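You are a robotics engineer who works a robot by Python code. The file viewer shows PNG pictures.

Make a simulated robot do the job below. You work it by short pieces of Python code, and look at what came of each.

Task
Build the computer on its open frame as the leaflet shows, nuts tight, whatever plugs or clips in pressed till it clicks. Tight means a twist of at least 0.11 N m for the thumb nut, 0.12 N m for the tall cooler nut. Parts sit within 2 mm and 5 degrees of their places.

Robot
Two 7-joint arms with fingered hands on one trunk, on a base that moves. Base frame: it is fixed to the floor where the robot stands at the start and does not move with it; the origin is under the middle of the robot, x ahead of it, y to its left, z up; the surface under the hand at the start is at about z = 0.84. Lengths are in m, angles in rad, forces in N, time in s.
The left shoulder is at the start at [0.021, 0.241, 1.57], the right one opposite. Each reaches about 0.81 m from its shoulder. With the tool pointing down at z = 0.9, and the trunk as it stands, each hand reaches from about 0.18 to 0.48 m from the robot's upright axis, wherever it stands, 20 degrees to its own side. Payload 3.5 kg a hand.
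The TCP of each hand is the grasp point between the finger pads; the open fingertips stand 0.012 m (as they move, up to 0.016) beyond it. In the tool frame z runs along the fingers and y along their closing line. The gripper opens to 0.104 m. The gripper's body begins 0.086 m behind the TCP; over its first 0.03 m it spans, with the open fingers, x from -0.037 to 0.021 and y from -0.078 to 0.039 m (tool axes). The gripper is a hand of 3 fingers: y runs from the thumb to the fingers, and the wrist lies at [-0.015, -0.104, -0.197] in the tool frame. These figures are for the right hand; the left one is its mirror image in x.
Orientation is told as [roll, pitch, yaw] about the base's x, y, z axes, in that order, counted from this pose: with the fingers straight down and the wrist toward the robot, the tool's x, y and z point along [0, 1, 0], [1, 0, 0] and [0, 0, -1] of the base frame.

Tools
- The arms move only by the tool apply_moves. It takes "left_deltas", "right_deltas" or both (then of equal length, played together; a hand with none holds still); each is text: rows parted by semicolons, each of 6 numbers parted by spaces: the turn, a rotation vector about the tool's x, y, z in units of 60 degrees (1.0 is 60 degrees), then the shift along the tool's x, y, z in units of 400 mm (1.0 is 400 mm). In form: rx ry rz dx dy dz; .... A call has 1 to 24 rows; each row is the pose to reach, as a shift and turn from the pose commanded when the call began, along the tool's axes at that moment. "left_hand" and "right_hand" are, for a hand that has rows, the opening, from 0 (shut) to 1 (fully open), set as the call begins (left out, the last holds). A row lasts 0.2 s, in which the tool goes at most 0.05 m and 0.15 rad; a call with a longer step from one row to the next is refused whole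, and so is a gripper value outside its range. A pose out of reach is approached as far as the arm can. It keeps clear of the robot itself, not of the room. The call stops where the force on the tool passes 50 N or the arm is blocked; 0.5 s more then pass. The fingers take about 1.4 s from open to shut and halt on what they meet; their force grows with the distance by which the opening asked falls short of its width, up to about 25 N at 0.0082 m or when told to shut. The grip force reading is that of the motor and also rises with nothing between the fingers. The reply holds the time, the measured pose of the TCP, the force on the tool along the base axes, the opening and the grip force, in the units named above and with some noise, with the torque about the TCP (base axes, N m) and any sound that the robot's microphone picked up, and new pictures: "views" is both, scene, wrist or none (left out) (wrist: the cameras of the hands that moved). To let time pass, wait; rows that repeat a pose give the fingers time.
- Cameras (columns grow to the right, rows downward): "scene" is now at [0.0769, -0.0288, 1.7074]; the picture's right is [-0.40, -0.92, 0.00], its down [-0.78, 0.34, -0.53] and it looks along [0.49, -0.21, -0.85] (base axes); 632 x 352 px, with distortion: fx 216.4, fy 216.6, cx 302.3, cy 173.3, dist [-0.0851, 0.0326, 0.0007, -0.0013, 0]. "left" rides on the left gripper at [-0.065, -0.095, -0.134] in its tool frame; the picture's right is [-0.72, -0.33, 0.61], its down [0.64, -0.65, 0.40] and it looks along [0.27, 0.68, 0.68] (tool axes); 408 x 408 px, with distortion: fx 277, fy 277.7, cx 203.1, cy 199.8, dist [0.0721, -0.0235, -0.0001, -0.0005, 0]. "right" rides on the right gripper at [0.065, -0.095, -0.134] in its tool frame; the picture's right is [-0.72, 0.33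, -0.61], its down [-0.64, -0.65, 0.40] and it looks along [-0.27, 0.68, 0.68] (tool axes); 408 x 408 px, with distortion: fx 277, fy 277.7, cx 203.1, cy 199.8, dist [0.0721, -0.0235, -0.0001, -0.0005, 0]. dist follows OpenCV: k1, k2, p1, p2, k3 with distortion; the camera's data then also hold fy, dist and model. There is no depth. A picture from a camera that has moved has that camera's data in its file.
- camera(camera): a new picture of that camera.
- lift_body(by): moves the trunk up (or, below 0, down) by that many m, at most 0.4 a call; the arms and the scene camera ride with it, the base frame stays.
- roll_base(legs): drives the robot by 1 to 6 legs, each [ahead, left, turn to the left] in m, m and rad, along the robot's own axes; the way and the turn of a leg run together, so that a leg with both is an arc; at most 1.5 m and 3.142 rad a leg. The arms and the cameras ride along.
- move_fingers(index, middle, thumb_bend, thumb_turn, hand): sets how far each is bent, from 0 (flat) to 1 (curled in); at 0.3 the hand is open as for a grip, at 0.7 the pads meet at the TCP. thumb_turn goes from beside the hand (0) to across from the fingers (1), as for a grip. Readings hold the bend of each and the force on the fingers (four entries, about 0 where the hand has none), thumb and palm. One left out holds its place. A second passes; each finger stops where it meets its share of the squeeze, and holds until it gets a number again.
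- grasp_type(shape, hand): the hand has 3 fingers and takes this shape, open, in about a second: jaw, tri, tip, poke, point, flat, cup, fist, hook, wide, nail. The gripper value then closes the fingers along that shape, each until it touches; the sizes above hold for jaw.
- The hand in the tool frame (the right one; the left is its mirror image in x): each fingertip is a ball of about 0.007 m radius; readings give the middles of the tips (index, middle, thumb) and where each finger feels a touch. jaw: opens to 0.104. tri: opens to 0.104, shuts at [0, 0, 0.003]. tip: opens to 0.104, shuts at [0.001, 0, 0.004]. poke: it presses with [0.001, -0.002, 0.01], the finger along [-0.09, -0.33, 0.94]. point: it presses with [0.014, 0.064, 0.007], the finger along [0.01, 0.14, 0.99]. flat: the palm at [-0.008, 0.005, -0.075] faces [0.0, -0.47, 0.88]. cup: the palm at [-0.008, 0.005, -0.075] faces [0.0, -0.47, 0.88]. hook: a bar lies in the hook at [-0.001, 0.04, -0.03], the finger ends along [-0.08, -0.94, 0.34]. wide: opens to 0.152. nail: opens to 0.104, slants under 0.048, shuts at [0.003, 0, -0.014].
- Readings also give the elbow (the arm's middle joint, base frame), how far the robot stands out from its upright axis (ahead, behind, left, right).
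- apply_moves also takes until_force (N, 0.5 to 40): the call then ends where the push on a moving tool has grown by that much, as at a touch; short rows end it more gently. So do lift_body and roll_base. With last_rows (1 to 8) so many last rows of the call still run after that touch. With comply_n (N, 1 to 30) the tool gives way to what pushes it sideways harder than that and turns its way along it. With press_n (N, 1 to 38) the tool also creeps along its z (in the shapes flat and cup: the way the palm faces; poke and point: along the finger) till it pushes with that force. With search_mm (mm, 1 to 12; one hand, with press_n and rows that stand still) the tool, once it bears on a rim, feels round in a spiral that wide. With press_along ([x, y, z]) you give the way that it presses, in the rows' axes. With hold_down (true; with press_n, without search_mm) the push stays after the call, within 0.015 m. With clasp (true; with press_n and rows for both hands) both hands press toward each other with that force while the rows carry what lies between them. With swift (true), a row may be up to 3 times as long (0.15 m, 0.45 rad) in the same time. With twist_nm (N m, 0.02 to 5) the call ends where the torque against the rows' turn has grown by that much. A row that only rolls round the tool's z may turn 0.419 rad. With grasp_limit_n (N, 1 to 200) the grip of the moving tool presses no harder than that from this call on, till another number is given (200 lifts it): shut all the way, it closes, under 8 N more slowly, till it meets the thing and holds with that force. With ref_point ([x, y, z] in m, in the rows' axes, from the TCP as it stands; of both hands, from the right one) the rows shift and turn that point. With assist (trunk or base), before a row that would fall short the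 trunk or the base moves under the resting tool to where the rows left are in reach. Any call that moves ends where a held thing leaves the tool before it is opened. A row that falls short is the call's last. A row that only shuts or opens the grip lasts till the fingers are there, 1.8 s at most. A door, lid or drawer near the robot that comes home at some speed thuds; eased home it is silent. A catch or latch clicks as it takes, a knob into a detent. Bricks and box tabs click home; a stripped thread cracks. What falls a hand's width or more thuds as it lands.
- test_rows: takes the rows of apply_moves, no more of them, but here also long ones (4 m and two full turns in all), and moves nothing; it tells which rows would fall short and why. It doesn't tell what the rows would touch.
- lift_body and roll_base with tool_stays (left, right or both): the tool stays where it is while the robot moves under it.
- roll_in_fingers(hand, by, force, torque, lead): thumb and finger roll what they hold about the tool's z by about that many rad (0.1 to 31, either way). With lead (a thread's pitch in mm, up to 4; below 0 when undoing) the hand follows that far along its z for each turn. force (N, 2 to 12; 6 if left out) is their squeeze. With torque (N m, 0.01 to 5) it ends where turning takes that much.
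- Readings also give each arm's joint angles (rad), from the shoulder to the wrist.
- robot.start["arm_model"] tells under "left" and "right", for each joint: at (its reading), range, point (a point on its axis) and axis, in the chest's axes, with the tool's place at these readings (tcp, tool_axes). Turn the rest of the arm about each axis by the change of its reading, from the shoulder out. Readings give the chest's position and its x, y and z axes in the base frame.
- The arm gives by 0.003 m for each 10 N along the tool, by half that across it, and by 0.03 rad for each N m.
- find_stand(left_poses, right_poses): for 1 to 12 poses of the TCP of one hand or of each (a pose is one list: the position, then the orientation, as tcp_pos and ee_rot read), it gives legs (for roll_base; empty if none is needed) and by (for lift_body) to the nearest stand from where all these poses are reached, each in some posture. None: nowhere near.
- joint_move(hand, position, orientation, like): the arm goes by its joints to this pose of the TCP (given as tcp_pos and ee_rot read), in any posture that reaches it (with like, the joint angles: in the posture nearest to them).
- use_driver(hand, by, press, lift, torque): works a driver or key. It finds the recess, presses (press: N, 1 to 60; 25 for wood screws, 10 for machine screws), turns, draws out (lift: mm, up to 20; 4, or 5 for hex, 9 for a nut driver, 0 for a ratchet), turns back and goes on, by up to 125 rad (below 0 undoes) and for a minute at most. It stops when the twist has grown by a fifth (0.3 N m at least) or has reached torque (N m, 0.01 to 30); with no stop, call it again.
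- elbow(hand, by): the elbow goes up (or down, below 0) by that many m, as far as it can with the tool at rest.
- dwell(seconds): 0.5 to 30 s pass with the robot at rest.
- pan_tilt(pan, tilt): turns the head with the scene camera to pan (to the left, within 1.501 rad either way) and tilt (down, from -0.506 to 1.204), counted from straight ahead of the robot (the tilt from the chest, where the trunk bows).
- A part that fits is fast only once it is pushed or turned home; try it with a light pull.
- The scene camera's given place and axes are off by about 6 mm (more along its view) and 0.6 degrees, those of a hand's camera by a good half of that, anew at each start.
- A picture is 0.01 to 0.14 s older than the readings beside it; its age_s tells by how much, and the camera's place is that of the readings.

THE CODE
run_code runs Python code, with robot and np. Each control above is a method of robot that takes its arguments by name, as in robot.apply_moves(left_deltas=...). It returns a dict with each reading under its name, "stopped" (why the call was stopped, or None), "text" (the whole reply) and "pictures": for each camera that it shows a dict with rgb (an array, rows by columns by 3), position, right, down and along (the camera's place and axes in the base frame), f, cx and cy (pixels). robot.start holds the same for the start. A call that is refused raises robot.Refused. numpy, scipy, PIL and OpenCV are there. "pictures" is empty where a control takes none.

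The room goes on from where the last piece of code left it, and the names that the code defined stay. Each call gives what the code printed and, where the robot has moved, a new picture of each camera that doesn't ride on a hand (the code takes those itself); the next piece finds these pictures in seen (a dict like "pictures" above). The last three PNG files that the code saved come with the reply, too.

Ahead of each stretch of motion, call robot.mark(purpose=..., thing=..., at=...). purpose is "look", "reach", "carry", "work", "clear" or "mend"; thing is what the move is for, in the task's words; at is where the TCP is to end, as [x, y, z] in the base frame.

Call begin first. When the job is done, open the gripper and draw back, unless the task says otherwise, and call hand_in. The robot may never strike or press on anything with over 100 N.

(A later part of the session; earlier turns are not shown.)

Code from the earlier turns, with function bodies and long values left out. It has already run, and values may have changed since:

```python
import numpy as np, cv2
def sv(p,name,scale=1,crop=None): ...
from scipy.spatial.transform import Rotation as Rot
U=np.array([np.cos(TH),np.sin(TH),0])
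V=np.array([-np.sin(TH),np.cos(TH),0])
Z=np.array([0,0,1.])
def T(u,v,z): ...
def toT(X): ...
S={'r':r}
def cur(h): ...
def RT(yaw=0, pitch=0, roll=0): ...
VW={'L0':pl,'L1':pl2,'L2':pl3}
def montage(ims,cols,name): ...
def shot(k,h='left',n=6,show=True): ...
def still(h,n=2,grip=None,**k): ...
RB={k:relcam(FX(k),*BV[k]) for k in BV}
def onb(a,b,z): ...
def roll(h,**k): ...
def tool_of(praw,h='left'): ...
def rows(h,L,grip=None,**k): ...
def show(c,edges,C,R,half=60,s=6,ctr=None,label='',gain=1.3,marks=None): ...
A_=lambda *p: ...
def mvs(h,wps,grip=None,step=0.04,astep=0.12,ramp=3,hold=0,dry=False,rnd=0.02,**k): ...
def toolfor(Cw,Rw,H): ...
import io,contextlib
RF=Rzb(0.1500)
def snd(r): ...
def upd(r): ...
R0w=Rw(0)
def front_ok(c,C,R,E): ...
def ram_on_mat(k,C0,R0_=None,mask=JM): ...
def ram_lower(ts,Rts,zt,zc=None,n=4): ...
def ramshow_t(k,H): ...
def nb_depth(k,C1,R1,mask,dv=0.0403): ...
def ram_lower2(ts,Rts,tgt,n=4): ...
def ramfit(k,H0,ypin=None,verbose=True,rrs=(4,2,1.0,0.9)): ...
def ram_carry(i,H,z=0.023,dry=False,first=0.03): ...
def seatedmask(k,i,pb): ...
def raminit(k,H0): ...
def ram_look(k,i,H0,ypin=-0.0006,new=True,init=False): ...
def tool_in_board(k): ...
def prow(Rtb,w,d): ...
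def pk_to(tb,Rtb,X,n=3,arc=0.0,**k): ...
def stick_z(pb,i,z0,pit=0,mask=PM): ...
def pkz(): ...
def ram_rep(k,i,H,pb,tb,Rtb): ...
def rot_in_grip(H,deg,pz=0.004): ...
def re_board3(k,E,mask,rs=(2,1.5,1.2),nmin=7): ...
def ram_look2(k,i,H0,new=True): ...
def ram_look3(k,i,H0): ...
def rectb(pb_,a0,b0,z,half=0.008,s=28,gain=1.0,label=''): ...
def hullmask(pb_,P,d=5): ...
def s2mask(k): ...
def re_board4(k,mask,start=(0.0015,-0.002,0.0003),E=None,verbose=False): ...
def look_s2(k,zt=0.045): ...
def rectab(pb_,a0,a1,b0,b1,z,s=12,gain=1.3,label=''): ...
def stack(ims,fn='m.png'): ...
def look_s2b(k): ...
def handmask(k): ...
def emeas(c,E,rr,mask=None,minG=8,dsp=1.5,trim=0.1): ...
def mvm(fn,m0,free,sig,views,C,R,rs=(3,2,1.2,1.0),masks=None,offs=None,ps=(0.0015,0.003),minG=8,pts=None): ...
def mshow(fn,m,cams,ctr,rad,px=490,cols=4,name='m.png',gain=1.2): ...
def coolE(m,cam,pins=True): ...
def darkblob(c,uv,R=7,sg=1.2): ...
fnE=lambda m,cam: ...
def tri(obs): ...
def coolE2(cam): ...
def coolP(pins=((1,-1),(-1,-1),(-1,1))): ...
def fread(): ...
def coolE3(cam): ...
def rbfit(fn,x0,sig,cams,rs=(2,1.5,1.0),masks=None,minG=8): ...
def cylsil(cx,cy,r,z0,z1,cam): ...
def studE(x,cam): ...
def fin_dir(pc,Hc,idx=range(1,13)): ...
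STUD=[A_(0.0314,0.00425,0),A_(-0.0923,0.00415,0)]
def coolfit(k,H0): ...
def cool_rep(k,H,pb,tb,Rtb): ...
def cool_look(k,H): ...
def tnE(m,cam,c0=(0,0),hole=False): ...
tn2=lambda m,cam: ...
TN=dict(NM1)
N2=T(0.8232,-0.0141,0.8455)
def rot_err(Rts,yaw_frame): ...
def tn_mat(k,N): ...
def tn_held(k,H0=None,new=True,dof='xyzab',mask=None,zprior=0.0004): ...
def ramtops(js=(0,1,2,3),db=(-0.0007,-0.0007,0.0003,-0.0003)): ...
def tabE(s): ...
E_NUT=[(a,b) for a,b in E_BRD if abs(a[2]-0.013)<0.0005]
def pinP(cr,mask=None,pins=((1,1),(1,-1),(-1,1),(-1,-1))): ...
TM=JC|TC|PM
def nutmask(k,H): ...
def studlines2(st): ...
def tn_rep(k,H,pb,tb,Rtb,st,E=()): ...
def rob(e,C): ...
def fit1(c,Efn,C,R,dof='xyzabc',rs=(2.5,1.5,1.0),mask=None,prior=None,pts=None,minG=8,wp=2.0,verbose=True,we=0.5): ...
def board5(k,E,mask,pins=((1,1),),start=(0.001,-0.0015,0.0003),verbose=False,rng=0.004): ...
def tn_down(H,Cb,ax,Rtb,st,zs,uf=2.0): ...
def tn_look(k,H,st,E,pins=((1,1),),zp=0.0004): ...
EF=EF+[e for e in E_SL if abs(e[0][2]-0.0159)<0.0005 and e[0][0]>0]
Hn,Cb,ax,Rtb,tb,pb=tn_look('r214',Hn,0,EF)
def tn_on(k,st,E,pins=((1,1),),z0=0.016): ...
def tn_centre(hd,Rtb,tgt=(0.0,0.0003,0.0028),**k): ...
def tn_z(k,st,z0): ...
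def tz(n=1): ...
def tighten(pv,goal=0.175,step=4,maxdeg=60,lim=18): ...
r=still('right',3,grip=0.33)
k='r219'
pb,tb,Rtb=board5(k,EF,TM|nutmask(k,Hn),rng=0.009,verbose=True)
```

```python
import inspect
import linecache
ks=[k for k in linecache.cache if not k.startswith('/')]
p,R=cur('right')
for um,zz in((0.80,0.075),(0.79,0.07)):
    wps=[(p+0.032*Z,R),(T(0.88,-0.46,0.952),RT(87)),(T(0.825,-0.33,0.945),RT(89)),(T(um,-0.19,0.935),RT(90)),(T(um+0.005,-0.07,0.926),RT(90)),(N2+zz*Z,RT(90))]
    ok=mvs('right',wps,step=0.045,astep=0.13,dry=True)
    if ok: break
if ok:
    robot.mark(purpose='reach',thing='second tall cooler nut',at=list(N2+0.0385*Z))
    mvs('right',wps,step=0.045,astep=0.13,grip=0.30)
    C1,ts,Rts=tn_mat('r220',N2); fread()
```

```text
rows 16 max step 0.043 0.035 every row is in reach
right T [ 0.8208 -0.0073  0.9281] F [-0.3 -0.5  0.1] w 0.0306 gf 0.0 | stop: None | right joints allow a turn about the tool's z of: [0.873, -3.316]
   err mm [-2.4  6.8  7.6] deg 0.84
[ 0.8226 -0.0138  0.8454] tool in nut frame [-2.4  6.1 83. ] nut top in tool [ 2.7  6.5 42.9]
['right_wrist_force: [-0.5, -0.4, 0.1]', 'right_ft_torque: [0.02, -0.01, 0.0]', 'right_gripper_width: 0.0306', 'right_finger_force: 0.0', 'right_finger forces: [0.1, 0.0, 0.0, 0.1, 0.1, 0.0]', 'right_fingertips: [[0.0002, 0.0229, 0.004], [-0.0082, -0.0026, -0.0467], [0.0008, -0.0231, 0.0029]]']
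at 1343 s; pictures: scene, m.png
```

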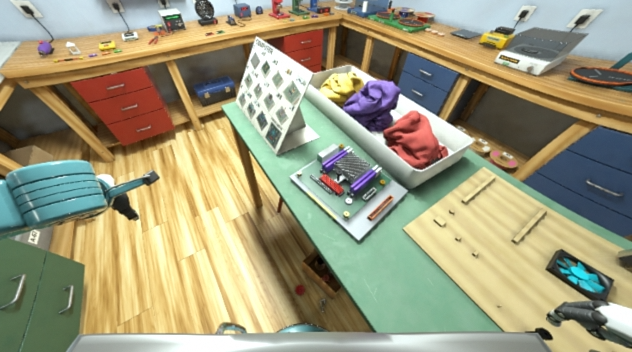

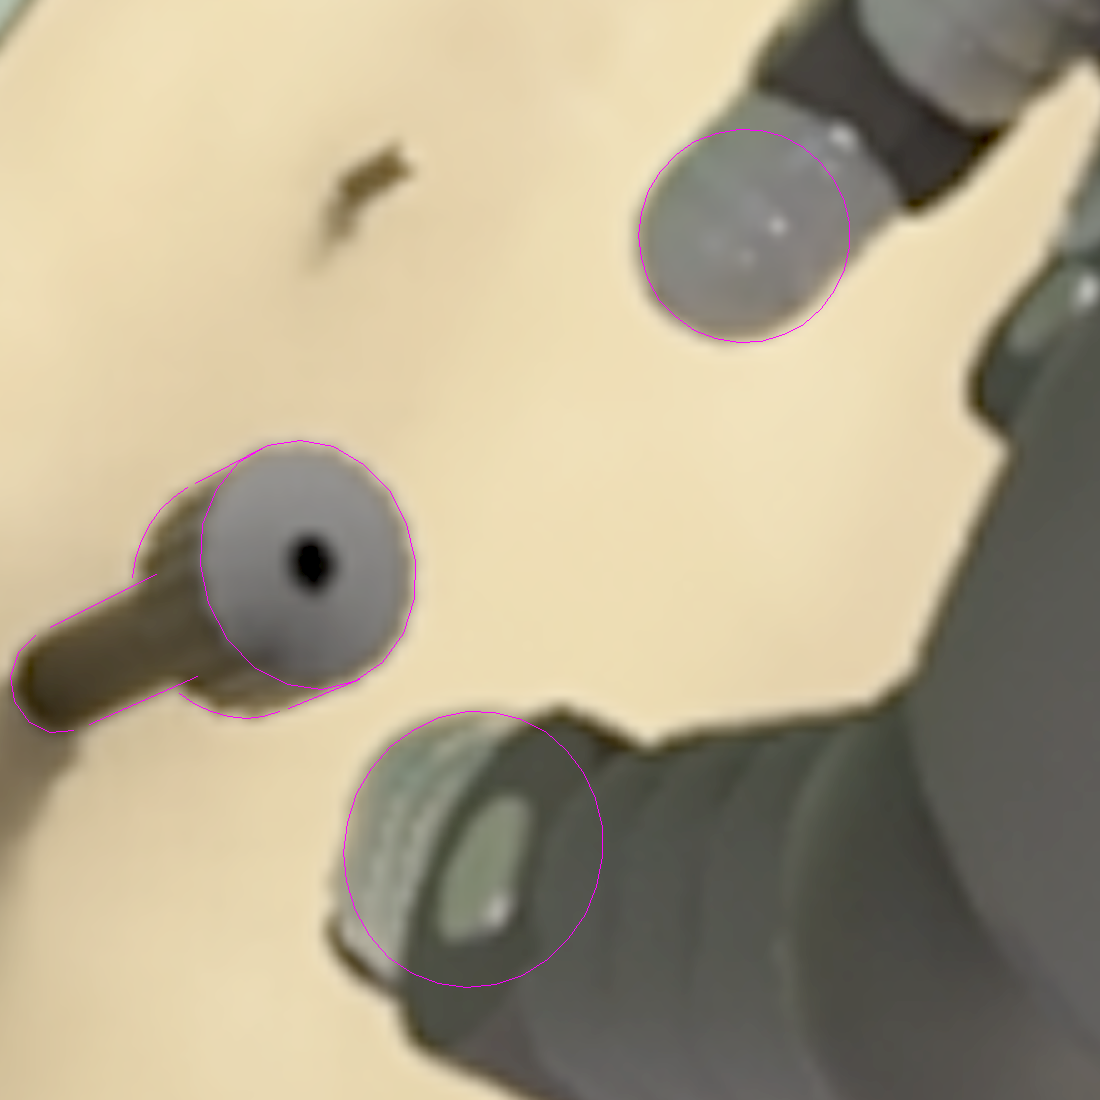

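```python
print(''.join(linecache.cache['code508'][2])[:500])
w=np.degrees(Rot.from_matrix(Rts.T@(R0w.T@RT(90))).as_rotvec()); d=Rts.T@(A_(-0.001,-0.0006,0.0385)-ts); print(w.round(2),(d*1e3).round(1))
L=[(*(w*min(1,t*1.6)),d[0]*min(1,t*1.6),d[1]*min(1,t*1.6),d[2]*t) for t in(0.18,0.28,0.42,0.62,0.82,0.95,1.0)]
rows('right',L,until_force=3); fread()
C1,ts,Rts=tn_mat('r221',C1)
```

```text
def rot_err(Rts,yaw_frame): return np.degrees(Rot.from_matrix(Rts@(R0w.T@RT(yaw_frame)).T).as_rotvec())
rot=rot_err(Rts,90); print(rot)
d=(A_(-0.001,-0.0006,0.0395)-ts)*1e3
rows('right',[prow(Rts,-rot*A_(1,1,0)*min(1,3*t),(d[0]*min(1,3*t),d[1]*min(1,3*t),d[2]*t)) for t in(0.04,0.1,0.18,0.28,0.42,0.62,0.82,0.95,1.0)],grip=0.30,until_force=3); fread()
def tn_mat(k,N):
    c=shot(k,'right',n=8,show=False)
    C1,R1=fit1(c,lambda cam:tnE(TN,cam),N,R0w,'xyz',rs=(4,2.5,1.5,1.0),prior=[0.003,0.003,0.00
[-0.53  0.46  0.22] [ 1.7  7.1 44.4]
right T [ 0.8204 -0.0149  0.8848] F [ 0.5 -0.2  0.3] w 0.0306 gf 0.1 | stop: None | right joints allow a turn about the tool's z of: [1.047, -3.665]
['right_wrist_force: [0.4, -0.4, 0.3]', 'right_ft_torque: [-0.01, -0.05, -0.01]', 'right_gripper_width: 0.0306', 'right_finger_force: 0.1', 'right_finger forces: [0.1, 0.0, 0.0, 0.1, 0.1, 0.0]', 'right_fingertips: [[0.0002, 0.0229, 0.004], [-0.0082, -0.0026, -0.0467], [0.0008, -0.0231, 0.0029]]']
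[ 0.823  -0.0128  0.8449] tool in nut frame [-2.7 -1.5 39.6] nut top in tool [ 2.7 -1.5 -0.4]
at 1346 s; pictures: scene, m.png
```

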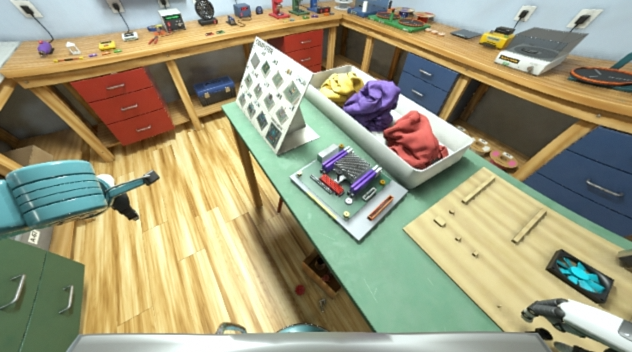

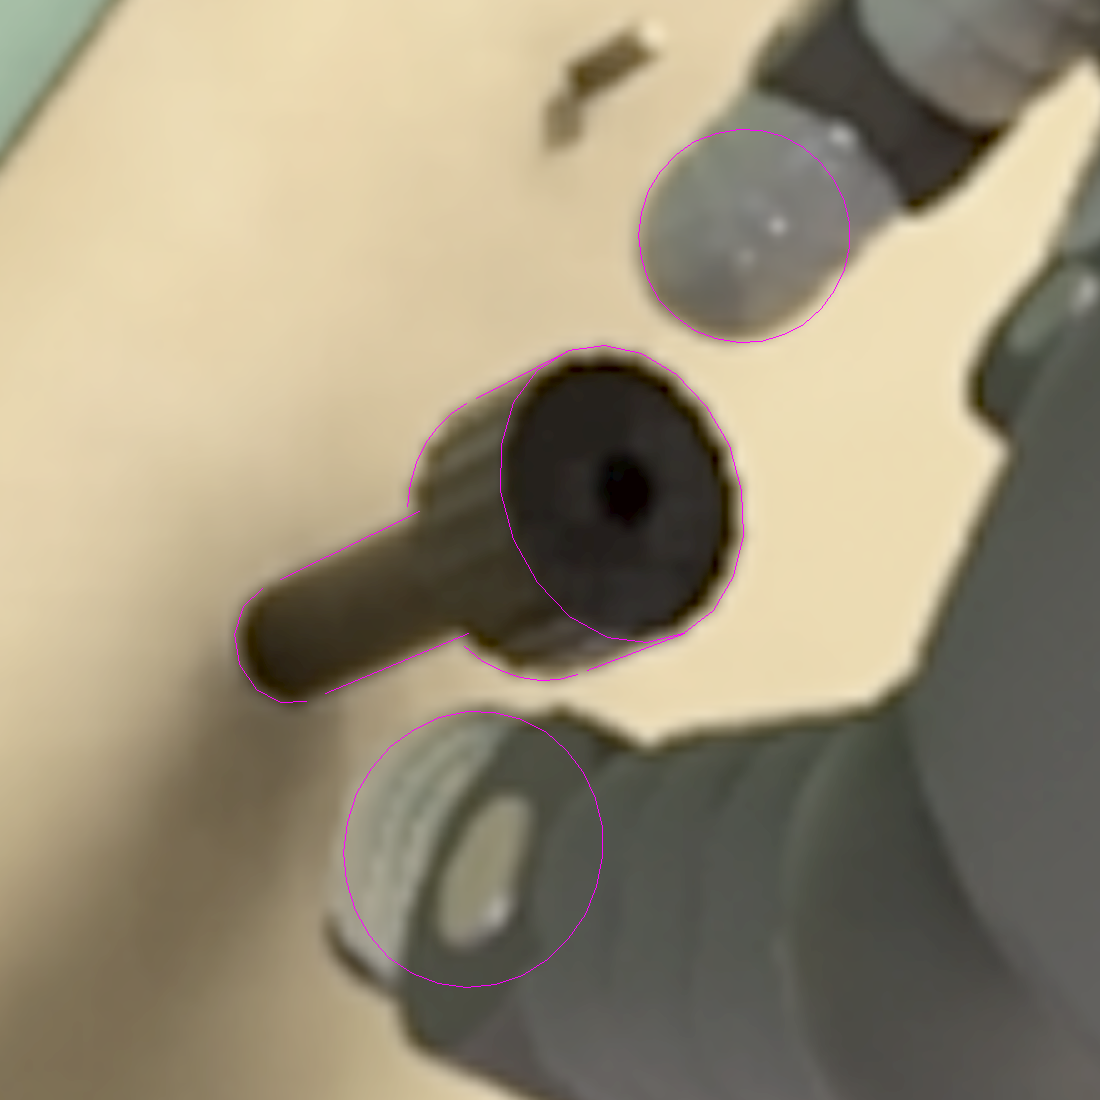

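```python
rows('right',[(0,0,0,0.0012,-0.0006,0.0006),(0,0,0,0.0022,-0.0011,0.0012)])
C1,ts,Rts=tn_mat('r222',C1)
pt,Rt=tool_of(VW['r222'],'right'); top=Rt.T@(C1+0.04*Z-pt)
if abs(top[0]-0.0004)<0.0008 and abs(top[1])<0.0015:
    r=still('right',3,grip=0.0,grasp_limit_n=7); fread()
    Hn=tn_held('r223',(A_(0.0003,0,0.04+top[2]),np.diag([1.,-1,-1])))
```

```text
right T [ 0.8225 -0.0105  0.8831] F [ 0.8  0.5 -0.1] w 0.0306 gf 0.0 | stop: None | right joints allow a turn about the tool's z of: [1.047, -3.665]
[ 0.8225 -0.0136  0.8447] tool in nut frame [ 0.2  1.8 39. ] nut top in tool [-0.2  1.8 -1. ]
at 1346 s; pictures: scene, m.png
```

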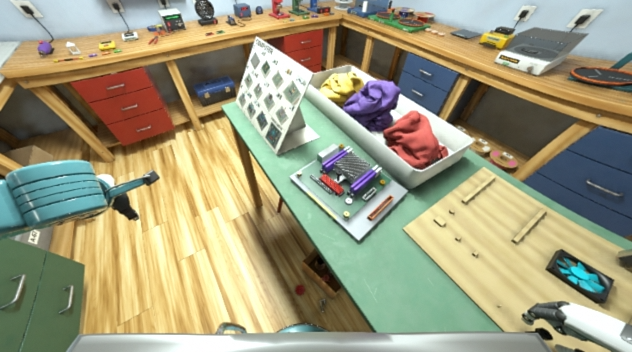

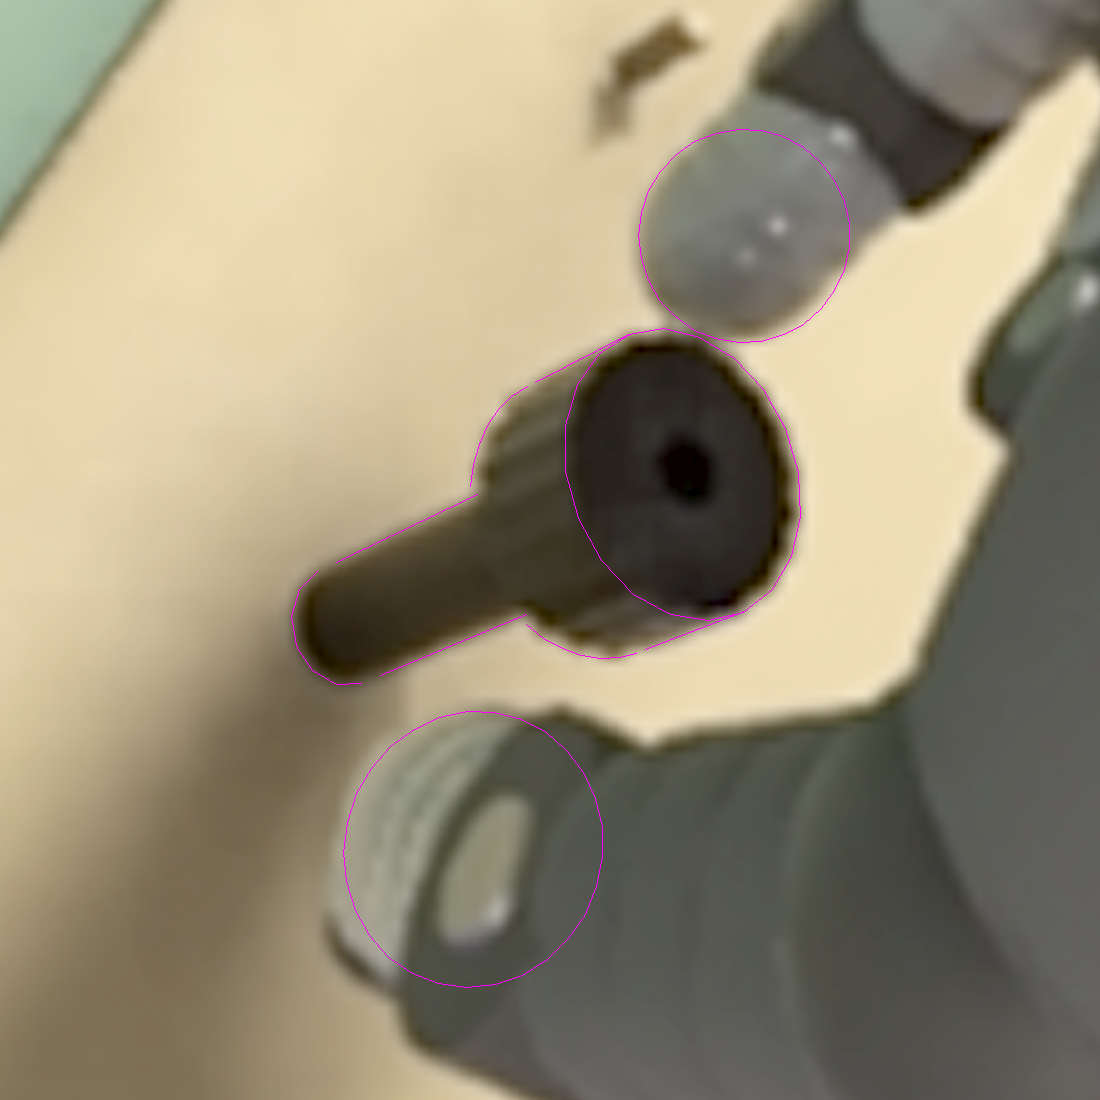

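```python
rows('right',[(0,0,0,-0.0004,0.0012,0.0005)]*2)
C1,ts,Rts=tn_mat('r223',C1)
pt,Rt=tool_of(VW['r223'],'right'); top=Rt.T@(C1+0.04*Z-pt)
if abs(top[0]-0.0004)<0.001 and abs(top[1])<0.0016:
    r=still('right',3,grip=0.0,grasp_limit_n=7); fread()
    Hn=tn_held('r224',(A_(0.0003,0,0.04+top[2]),np.diag([1.,-1,-1])))
```

```text
right T [ 0.8242 -0.013   0.883 ] F [-1.  -0.5  0.3] w 0.0306 gf 0.1 | stop: None | right joints allow a turn about the tool's z of: [1.047, -3.665]
[ 0.8222 -0.013   0.8444] tool in nut frame [ 0.5  0.4 38.8] nut top in tool [-0.5  0.4 -1.2]
right T [ 0.8243 -0.0134  0.8832] F [ 0.8 -1.4 -0.2] w 0.0116 gf 3.3 | stop: None | right joints allow a turn about the tool's z of: [1.047, -3.665]
['right_wrist_force: [0.3, -1.6, -0.2]', 'right_mean force: [-0.01, -0.31, 0.17]', 'right_ft_torque: [0.0, -0.01, 0.02]', 'right_gripper_width: 0.0116', 'right_finger_force: 3.3', 'right_finger forces: [3.7, 0.0, 0.1, 0.1, 3.2, 0.0]', 'right_fingertips: [[0.001, 0.012, 0.0056], [-0.0082, -0.0023, -0.0546], [-0.0007, -0.0167, 0.003]]', 'right_touch: [[-0.0014, 0.0069, 0.0053], -, [-0.002, -0.0112, 0.0026]]']
nut head in tool [-1.2 -0.9  3.8] foot [-0.4 -0.4 38.8] tilt [-0.8  1.3  0. ]
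at 1349 s; pictures: scene, m.png
```

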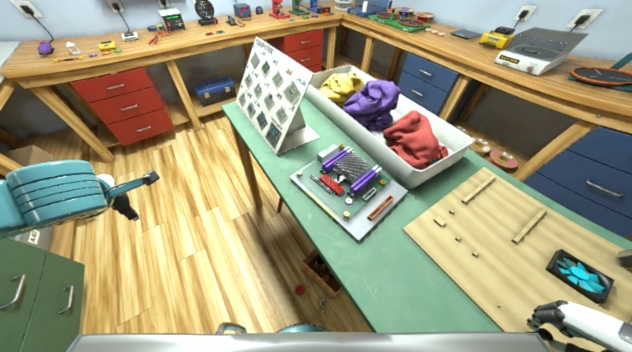

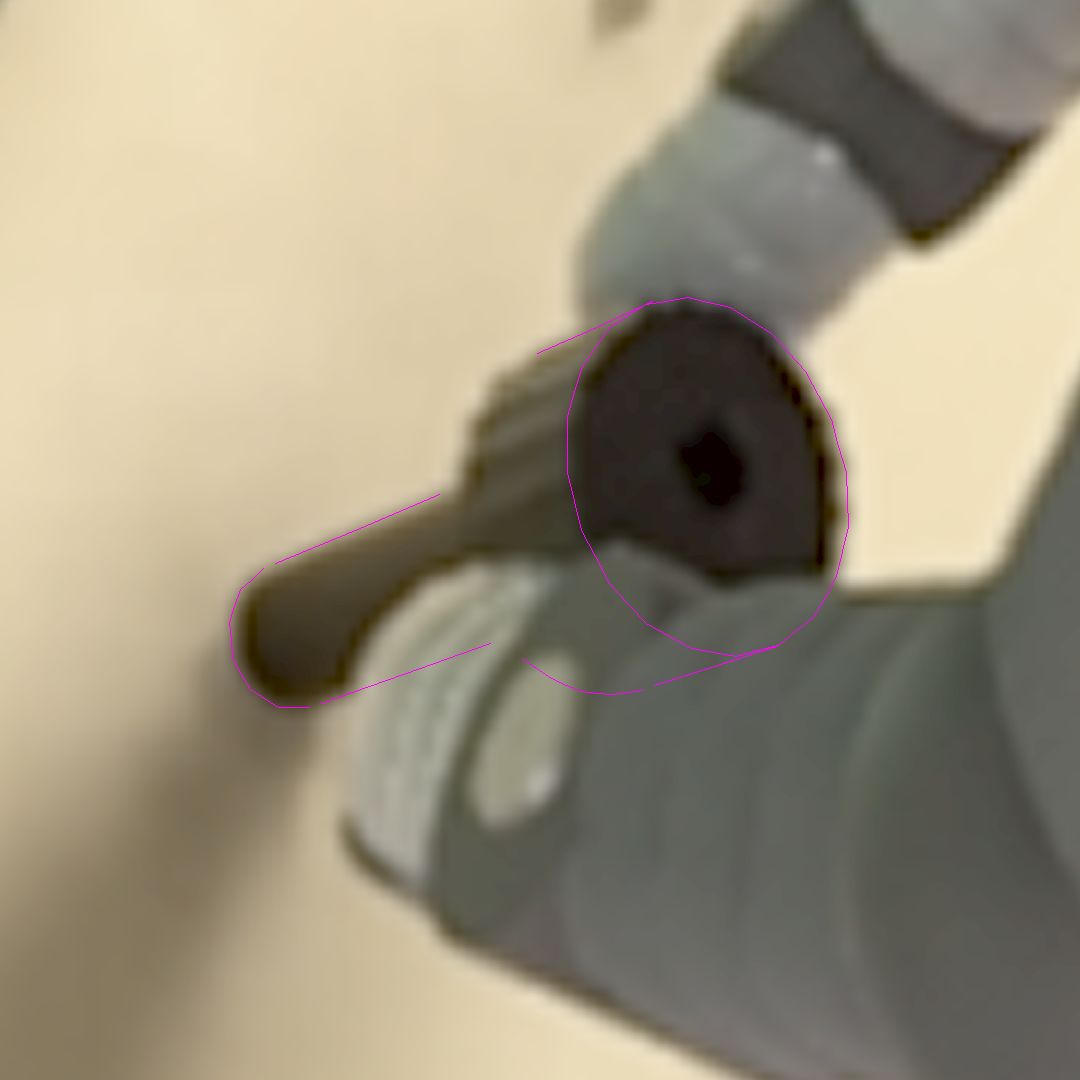

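```python
r=still('right',3); fread()
Hn=tn_held('r225',Hn)
```

```text
right T [ 0.8243 -0.0133  0.8832] F [ 0.1 -0.9  0.5] w 0.0116 gf 3.4 | stop: None | right joints allow a turn about the tool's z of: [1.047, -3.665]
['right_wrist_force: [-0.2, -0.9, 0.5]', 'right_mean force: [-0.33, -0.44, 0.17]', 'right_ft_torque: [-0.04, -0.01, -0.02]', 'right_gripper_width: 0.0116', 'right_finger_force: 3.4', 'right_finger forces: [3.8, 0.1, 0.0, 0.0, 3.1, 0.0]', 'right_fingertips: [[0.001, 0.012, 0.0056], [-0.0082, -0.0023, -0.0546], [-0.0007, -0.0167, 0.003]]', 'right_touch: [[-0.0011, 0.0066, 0.0049], -, [-0.0008, -0.0112, 0.0033]]']
nut head in tool [-1.2 -0.9  3.8] foot [-0.3 -0.3 38.8] tilt [-0.9  1.5  0. ]
at 1349 s; pictures: scene, m.png
```

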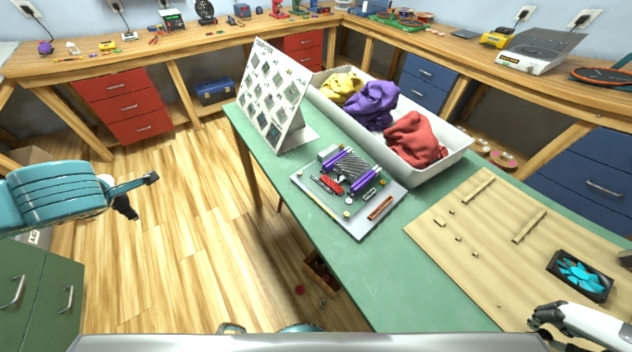

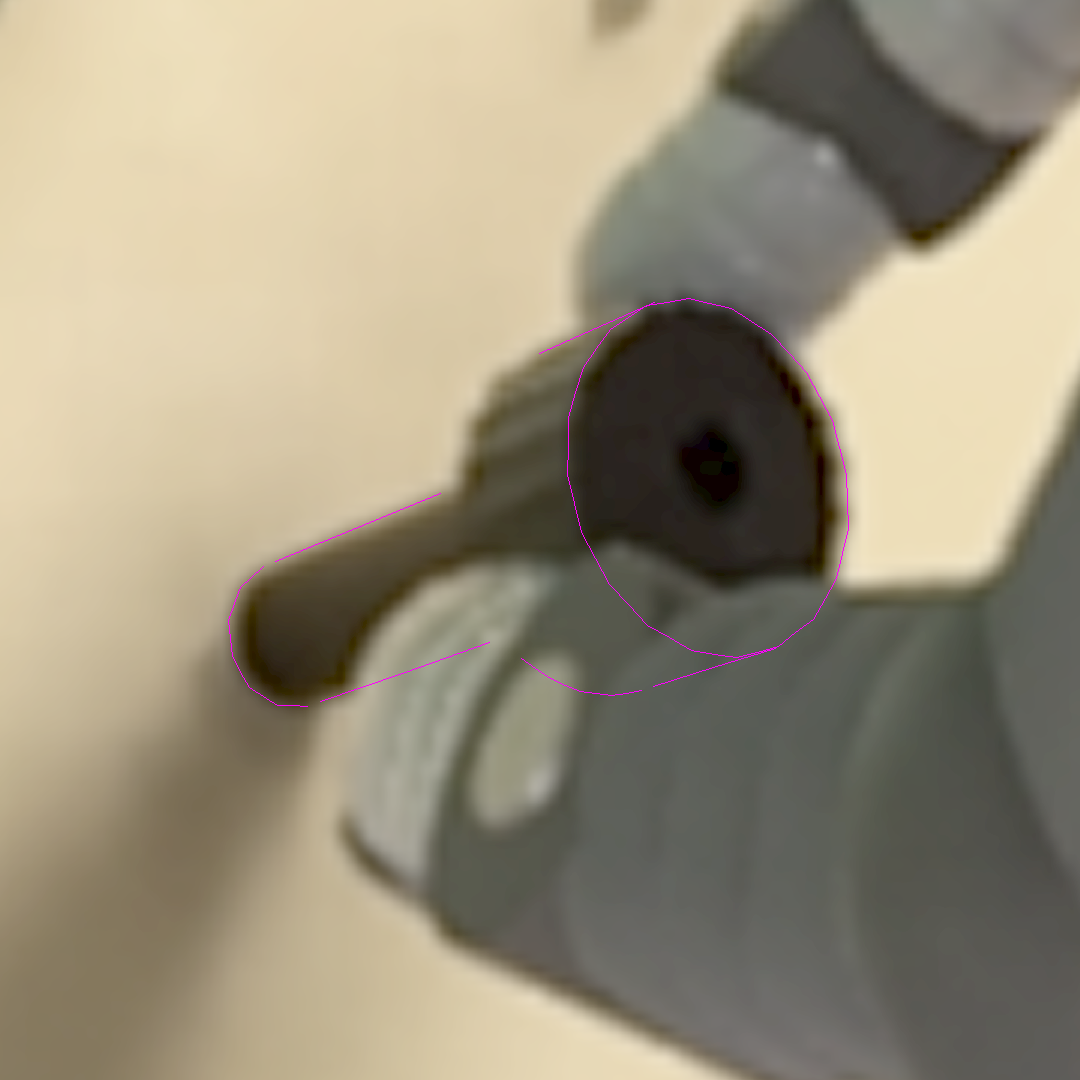

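```python
p,R=cur('right')
pw,Rw_=toolfor(onb(STUD[1][0]-0.0005,STUD[1][1]+0.0005,0.033),RF,Hn)
wps=[(p+0.02*Z,R),(p+0.04*Z-0.035*V-0.012*U,R),(T(0.80,-0.19,0.938),RT(92)),(T(0.80,-0.31,0.948),RT(95)),(T(0.798,-0.44,0.956),RT(97)),(pw+0.02*Z+0.028*V,Rw_),(pw,Rw_)]
print(toT(pw))
if mvs('right',wps,step=0.04,dry=True):
    robot.mark(purpose='carry',thing='second tall cooler nut',at=list(pw-0.015*Z))
    mvs('right',wps,step=0.04); fread()
    k='r226'; Hn=tn_held(k,Hn); sv(VW[k],'l.png',3)
```

```text
[ 0.8018 -0.5515  0.9331]
rows 17 max step 0.040 0.019 right hand would fall short: row 16, 17 (row 16: joint 1, 2 at its end (1 is at the shoulder); short by 0.021 m and 0.0 rad; another posture of the arm reaches the last pose; with assist the robot looks for a place from which the rows are in reach)
at 1349 s; pictures: scene
```

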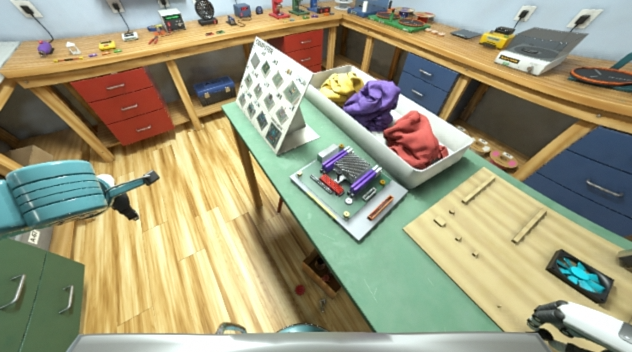

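```python
def Rz(d): return Rot.from_euler('z',d,degrees=True).as_matrix()
p,R=cur('right')
def path(dy,zf=0.033,ex=()):
    pw,Rw_=toolfor(onb(STUD[1][0]-0.0005,STUD[1][1]+0.0005,zf),Rz(dy)@RF,Hn); y=98.7+dy
    return [(p+0.02*Z,R),(p+0.04*Z-0.035*V-0.012*U,R),(T(0.80,-0.19,0.938),RT(90+(y-90)*0.3)),(T(0.80,-0.31,0.948),RT(90+(y-90)*0.6)),(T(0.798,-0.44,0.956),RT(90+(y-90)*0.9)),(pw+0.02*Z+0.028*V,Rw_),(pw,Rw_)]
for dy in(-10,-20,-30,-40,-50):
    w=path(dy,0.010); print(dy,end=' '); mvs('right',w,step=0.04,dry=True)
```

```text
-10 rows 17 max step 0.040 0.013 every row is in reach
-20 rows 17 max step 0.040 0.020 every row is in reach
-30 rows 17 max step 0.040 0.037 every row is in reach
-40 rows 17 max step 0.040 0.054 every row is in reach
-50 rows 17 max step 0.040 0.072 every row is in reach
at 1349 s; pictures: scene
```

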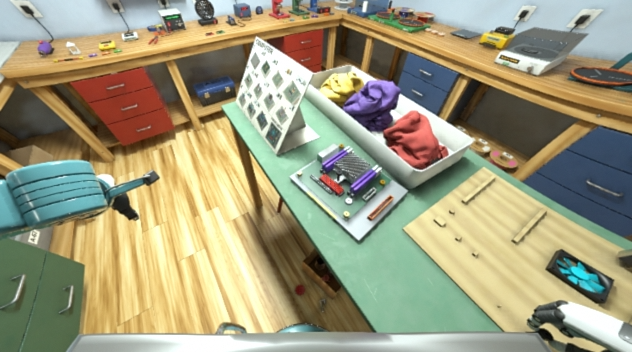

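```python
wps=path(-20)
robot.mark(purpose='carry',thing='second tall cooler nut',at=list(wps[-1][0]-0.015*Z))
mvs('right',wps,step=0.04); fread()
k='r226'; Hn=tn_held(k,Hn); sv(VW[k],'l.png',3)
```

```text
right T [ 0.8025 -0.5537  0.9343] F [-0.5 -0.2  0.9] w 0.0107 gf 3.3 | stop: None | right joints allow a turn about the tool's z of: [1.745, -1.047]
   err mm [ 1.  -1.8  1.2] deg 0.29
['right_wrist_force: [-0.5, 0.0, 0.9]', 'right_ft_torque: [-0.02, -0.02, -0.04]', 'right_gripper_width: 0.0107', 'right_finger_force: 3.3', 'right_finger forces: [4.2, 0.1, 0.0, 0.0, 4.3, 0.1]', 'right_fingertips: [[0.0013, 0.0111, 0.0039], [-0.0085, -0.0022, -0.0584], [0.0003, -0.0159, 0.0032]]', 'right_touch: [[-0.0011, 0.0065, 0.0037], -, [-0.0011, -0.01, 0.0023]]']
nut head in tool [-2.7 -1.1  3.8] foot [-1.9 -1.5 38.8] tilt [ 0.5  1.3 -0. ]
at 1353 s; pictures: scene, m.png, l.png
```

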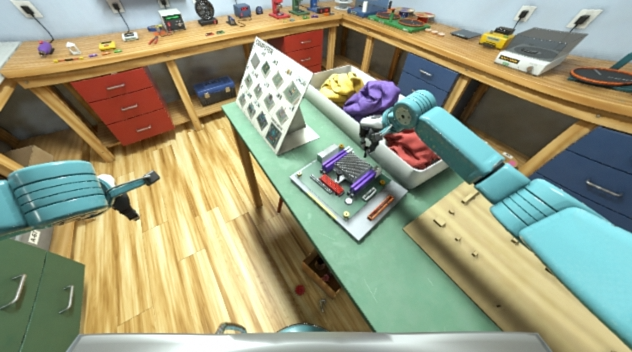

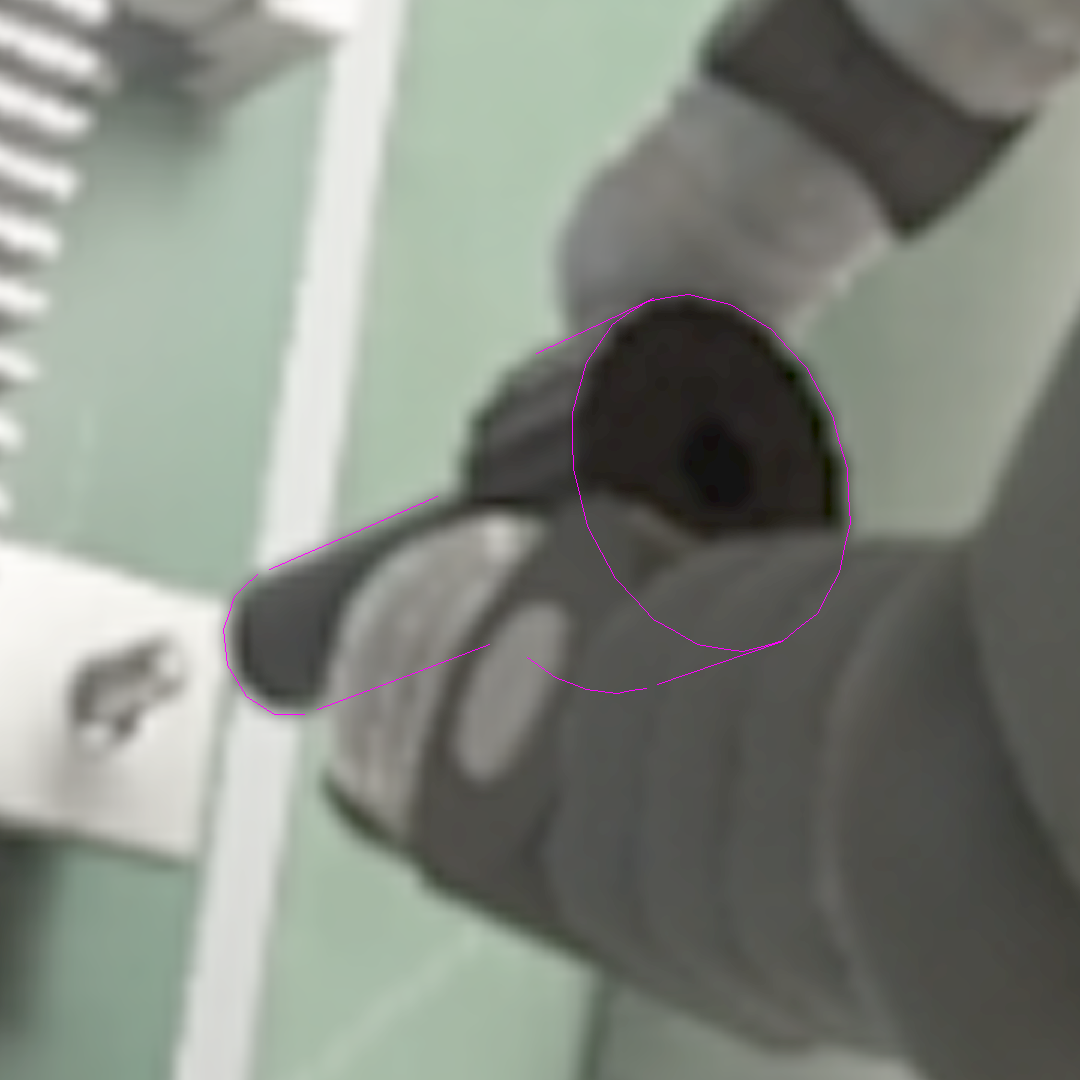

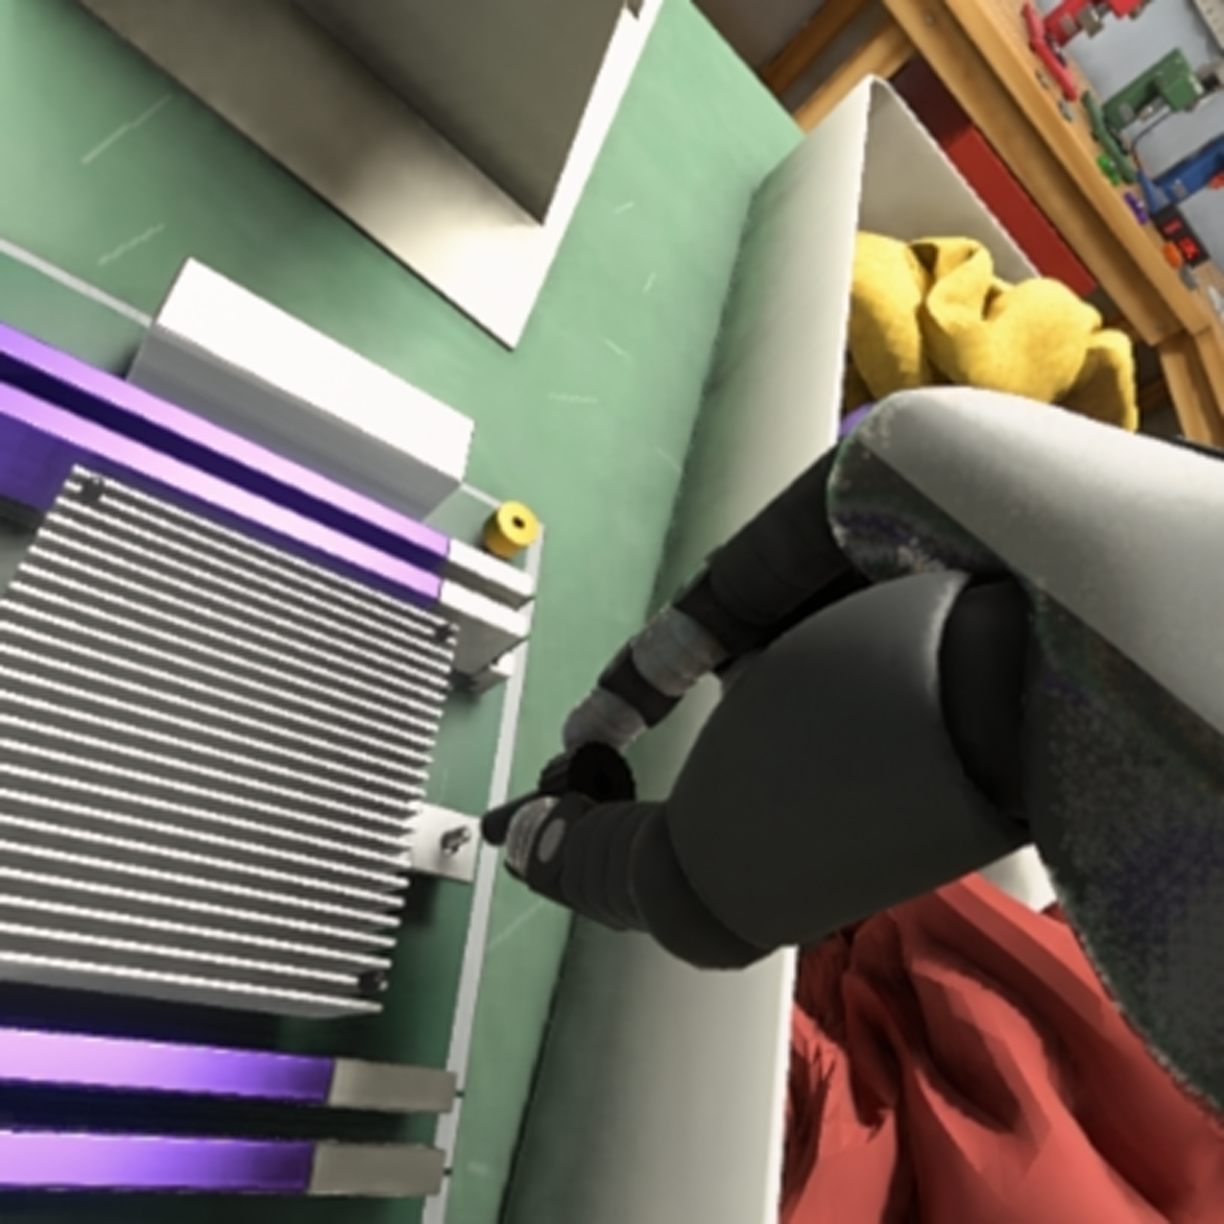

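```python
EB=tabE(-1)+ramtops()+E_NUT; PB=((-1,1),(-1,-1),(1,-1))
pb,tb,Rtb=board5(k,EB,TM|nutmask(k,Hn),pins=PB,start=(-0.0005,0.0005,0),rng=0.005,verbose=True); Cb,ax=tn_rep(k,Hn,pb,tb,Rtb,1,EB); print(tb*1e3)
```

```text
fit1 n 948 med 0.22 pts [-0.1 -3.9  1.1 -1.1  0.5 -2.1] shift [0.6 0.2 0.4] turn [0.05 0.04 0.24] edges [0.3, 0.3, -0.2, -0.2, 0.1, -0.0, -0.0, 0.1, -0.2, -0.2, -0.4, -0.2, 0.1, 0.5, 0.5, 0.5, 0.4, 0.2, 0.2, 0.2, -0.0, -0.5, 0.3, 0.3, 0.2, -0.2, -0.3, -0.2, -0.4, 0.7, 0.7, 0.4, 0.1, -0.2, -0.0, 0.9, 0.8, 0.5, 0.3, -0.4, 0.5, -0.4, -0.4, -0.0, 0.4, 0.5]
board5 (948, 0.215087291321352) [1.1 0.1 0.4] [0.05 0.04 0.24]
foot-stud [-0.9  0.7 33.5] head-stud [-1.   0.  68.5] lean a,b deg [-0.1 -1. ]
[-91.0701   2.1196  72.1804]
at 1353 s; pictures: m.png
```

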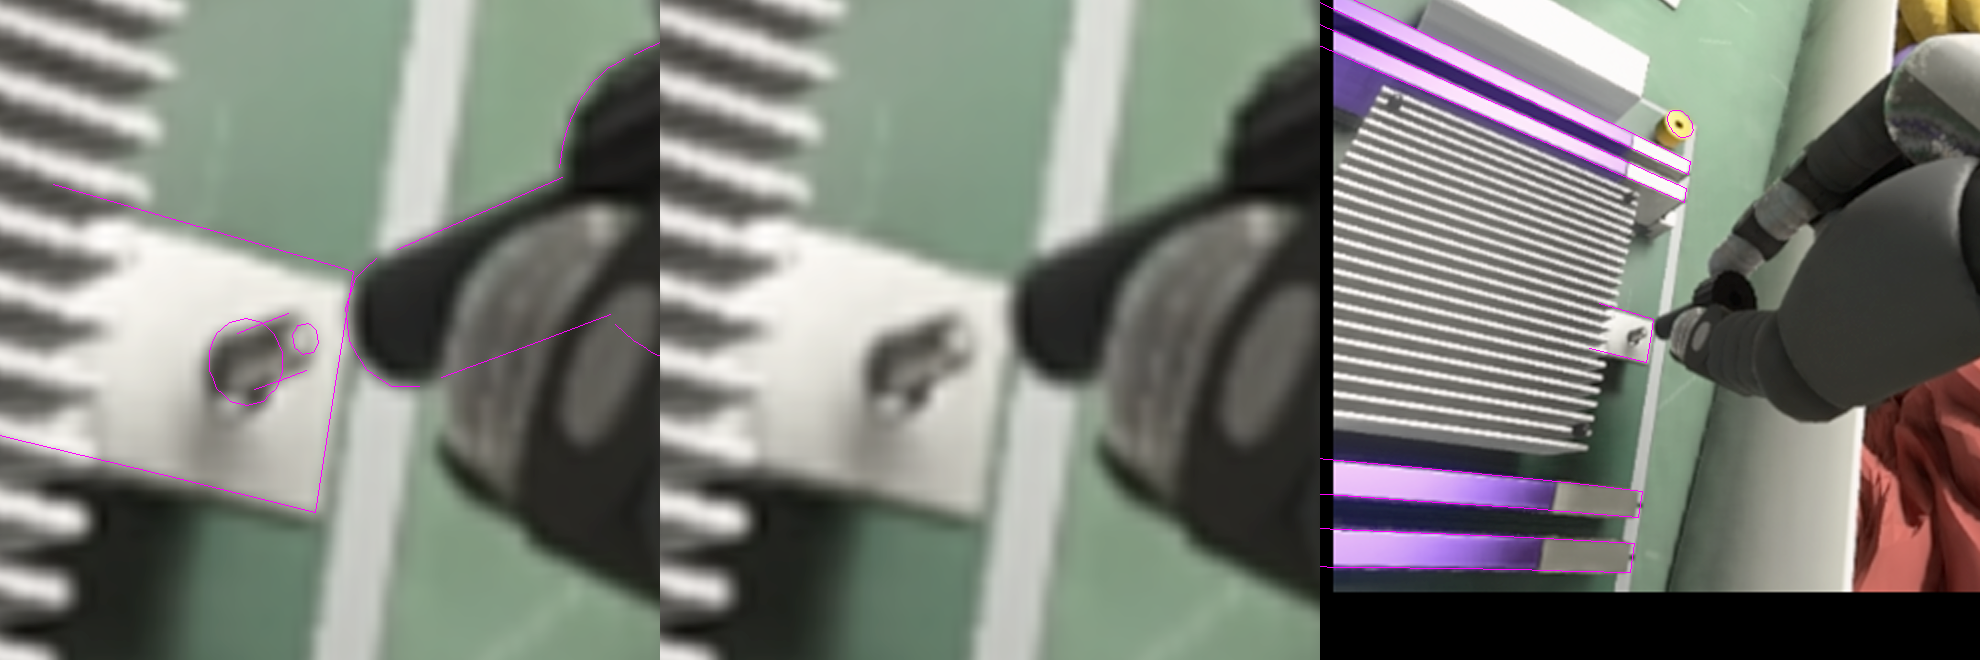

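```python
STO=A_(0.0002,0.0004,0)
tn_down(Hn,Cb-STO,ax,Rtb,1,[0.0295,0.0265,0.0252]); fread()
def tn_look2(k,H):
    H=tn_held(k,H); pb,tb,Rtb=board5(k,EB,TM|nutmask(k,H),pins=(),start=(0.0005,0.0003,0.0002),rng=0.004); Cb,ax=tn_rep(k,H,pb,tb,Rtb,1,EB); print('  tool z in board %.1f'%(tb[2]*1e3)); return H,Cb,ax,Rtb,tb,pb
Hn,Cb,ax,Rtb,tb,pb=tn_look2('r227',Hn)
```

```text
right T [ 0.8039 -0.553   0.9253] F [ 1.  -0.2  0.3] w 0.009 gf 3.0 | stop: None | right joints allow a turn about the tool's z of: [1.92, -1.047]
['right_wrist_force: [0.9, -0.5, 0.3]', 'right_ft_torque: [0.06, 0.02, 0.04]', 'right_gripper_width: 0.009', 'right_finger_force: 3.0', 'right_finger forces: [3.4, 0.0, 0.0, 0.0, 3.3, 0.0]', 'right_fingertips: [[0.0002, 0.0126, 0.0055], [-0.0093, -0.0026, -0.0537], [-0.0005, -0.0162, 0.0033]]', 'right_touch: [[-0.0016, 0.0072, 0.0054], -, [-0.0024, -0.01, 0.0033]]']
nut head in tool [-2.7 -1.2  3.8] foot [-2.5 -2.7 38.8] tilt [ 2.5  0.3 -0. ]
board5 (987, 0.22385228990435543) [ 0.7 -0.6  0.9] [0.1  0.03 0.21]
foot-stud [-0.9  2.4 25.4] head-stud [-0.7  1.  60.4] lean a,b deg [ 0.4 -2.4]
  tool z in board 64.1
at 1354 s; pictures: scene, m.png
```

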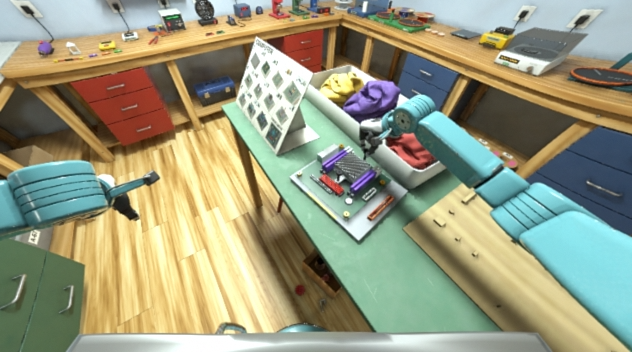

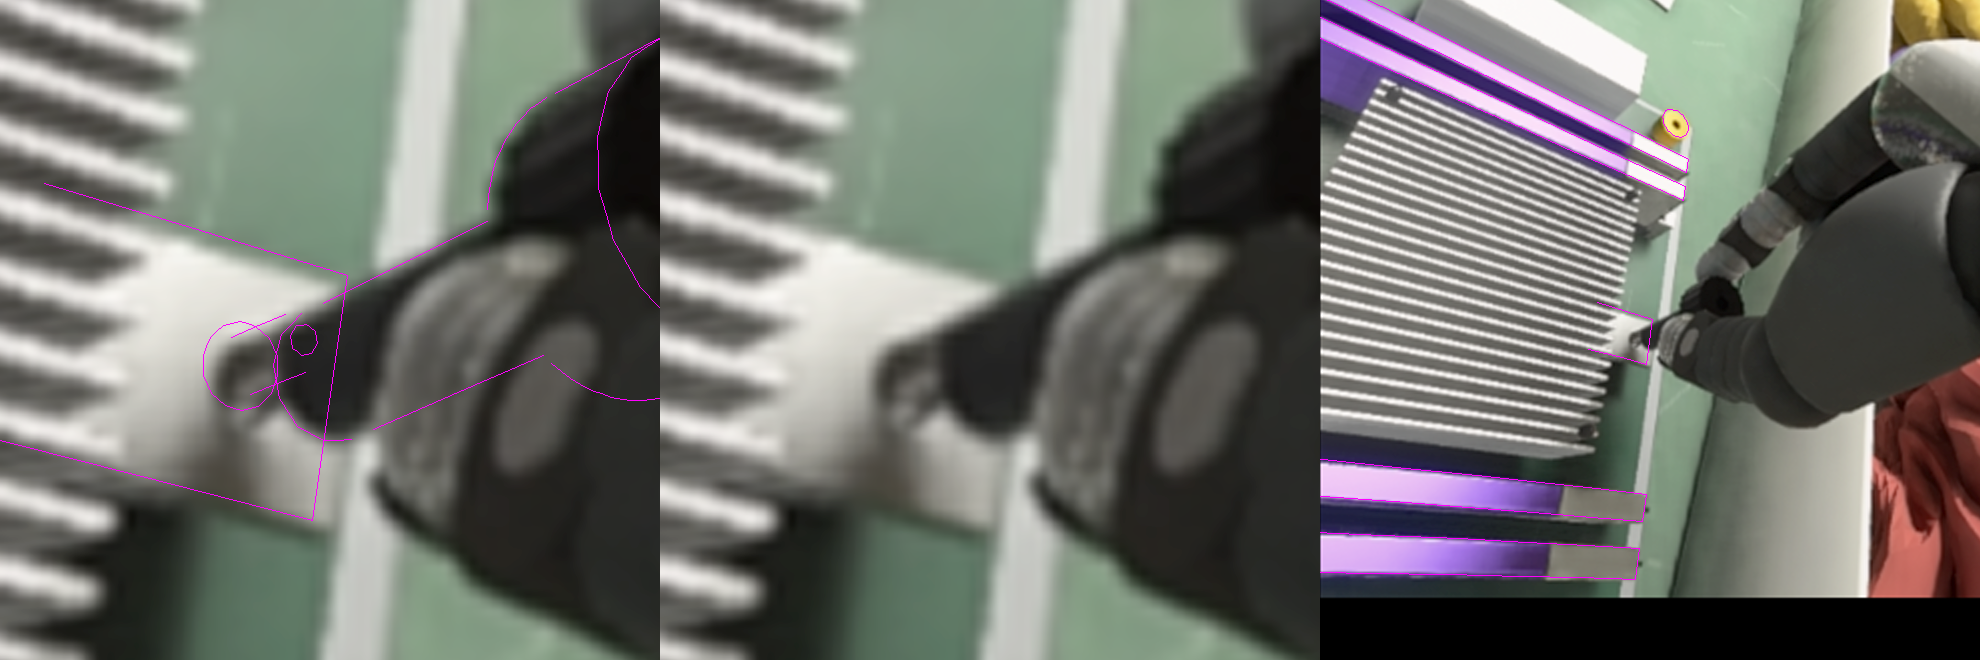

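```python
def tabfit(k,H,s=-1):
    C,R=fit1(RB[k],lambda cam:tabE(s),np.zeros(3),np.eye(3),'xy',rs=(3,2,1.2),mask=TM|nutmask(k,H),prior=[0.003,0.003],minG=8,verbose=True); return C
C6=tabfit('r226',Hn); C7=tabfit('r227',Hn)
ims=[]
for kk,C in(('r226',C6),('r227',C7)):
    pb_=RB[kk]; ims.append(show(pb_,studlines2(1)(pb_['position'])+tabE(-1),C,np.eye(3),18,25,ctr=STUD[1]+A_(0,0,0.02),gain=1.1))
montage(ims,2,'m.png'); print(((Cb-C7-STUD[1])*1e3).round(1))
```

```text
fit1 n 42 med 0.38 pts [] shift [-1.6  0.5  0. ] turn [0. 0. 0.] edges [-0.3, 0.6, -0.0]
fit1 n 33 med 0.14 pts [] shift [-2.3  1.1  0. ] turn [0. 0. 0.] edges [0.0, 0.0, 0.0]
[ 1.4  1.4 25.4]
at 1354 s; pictures: m.png
```

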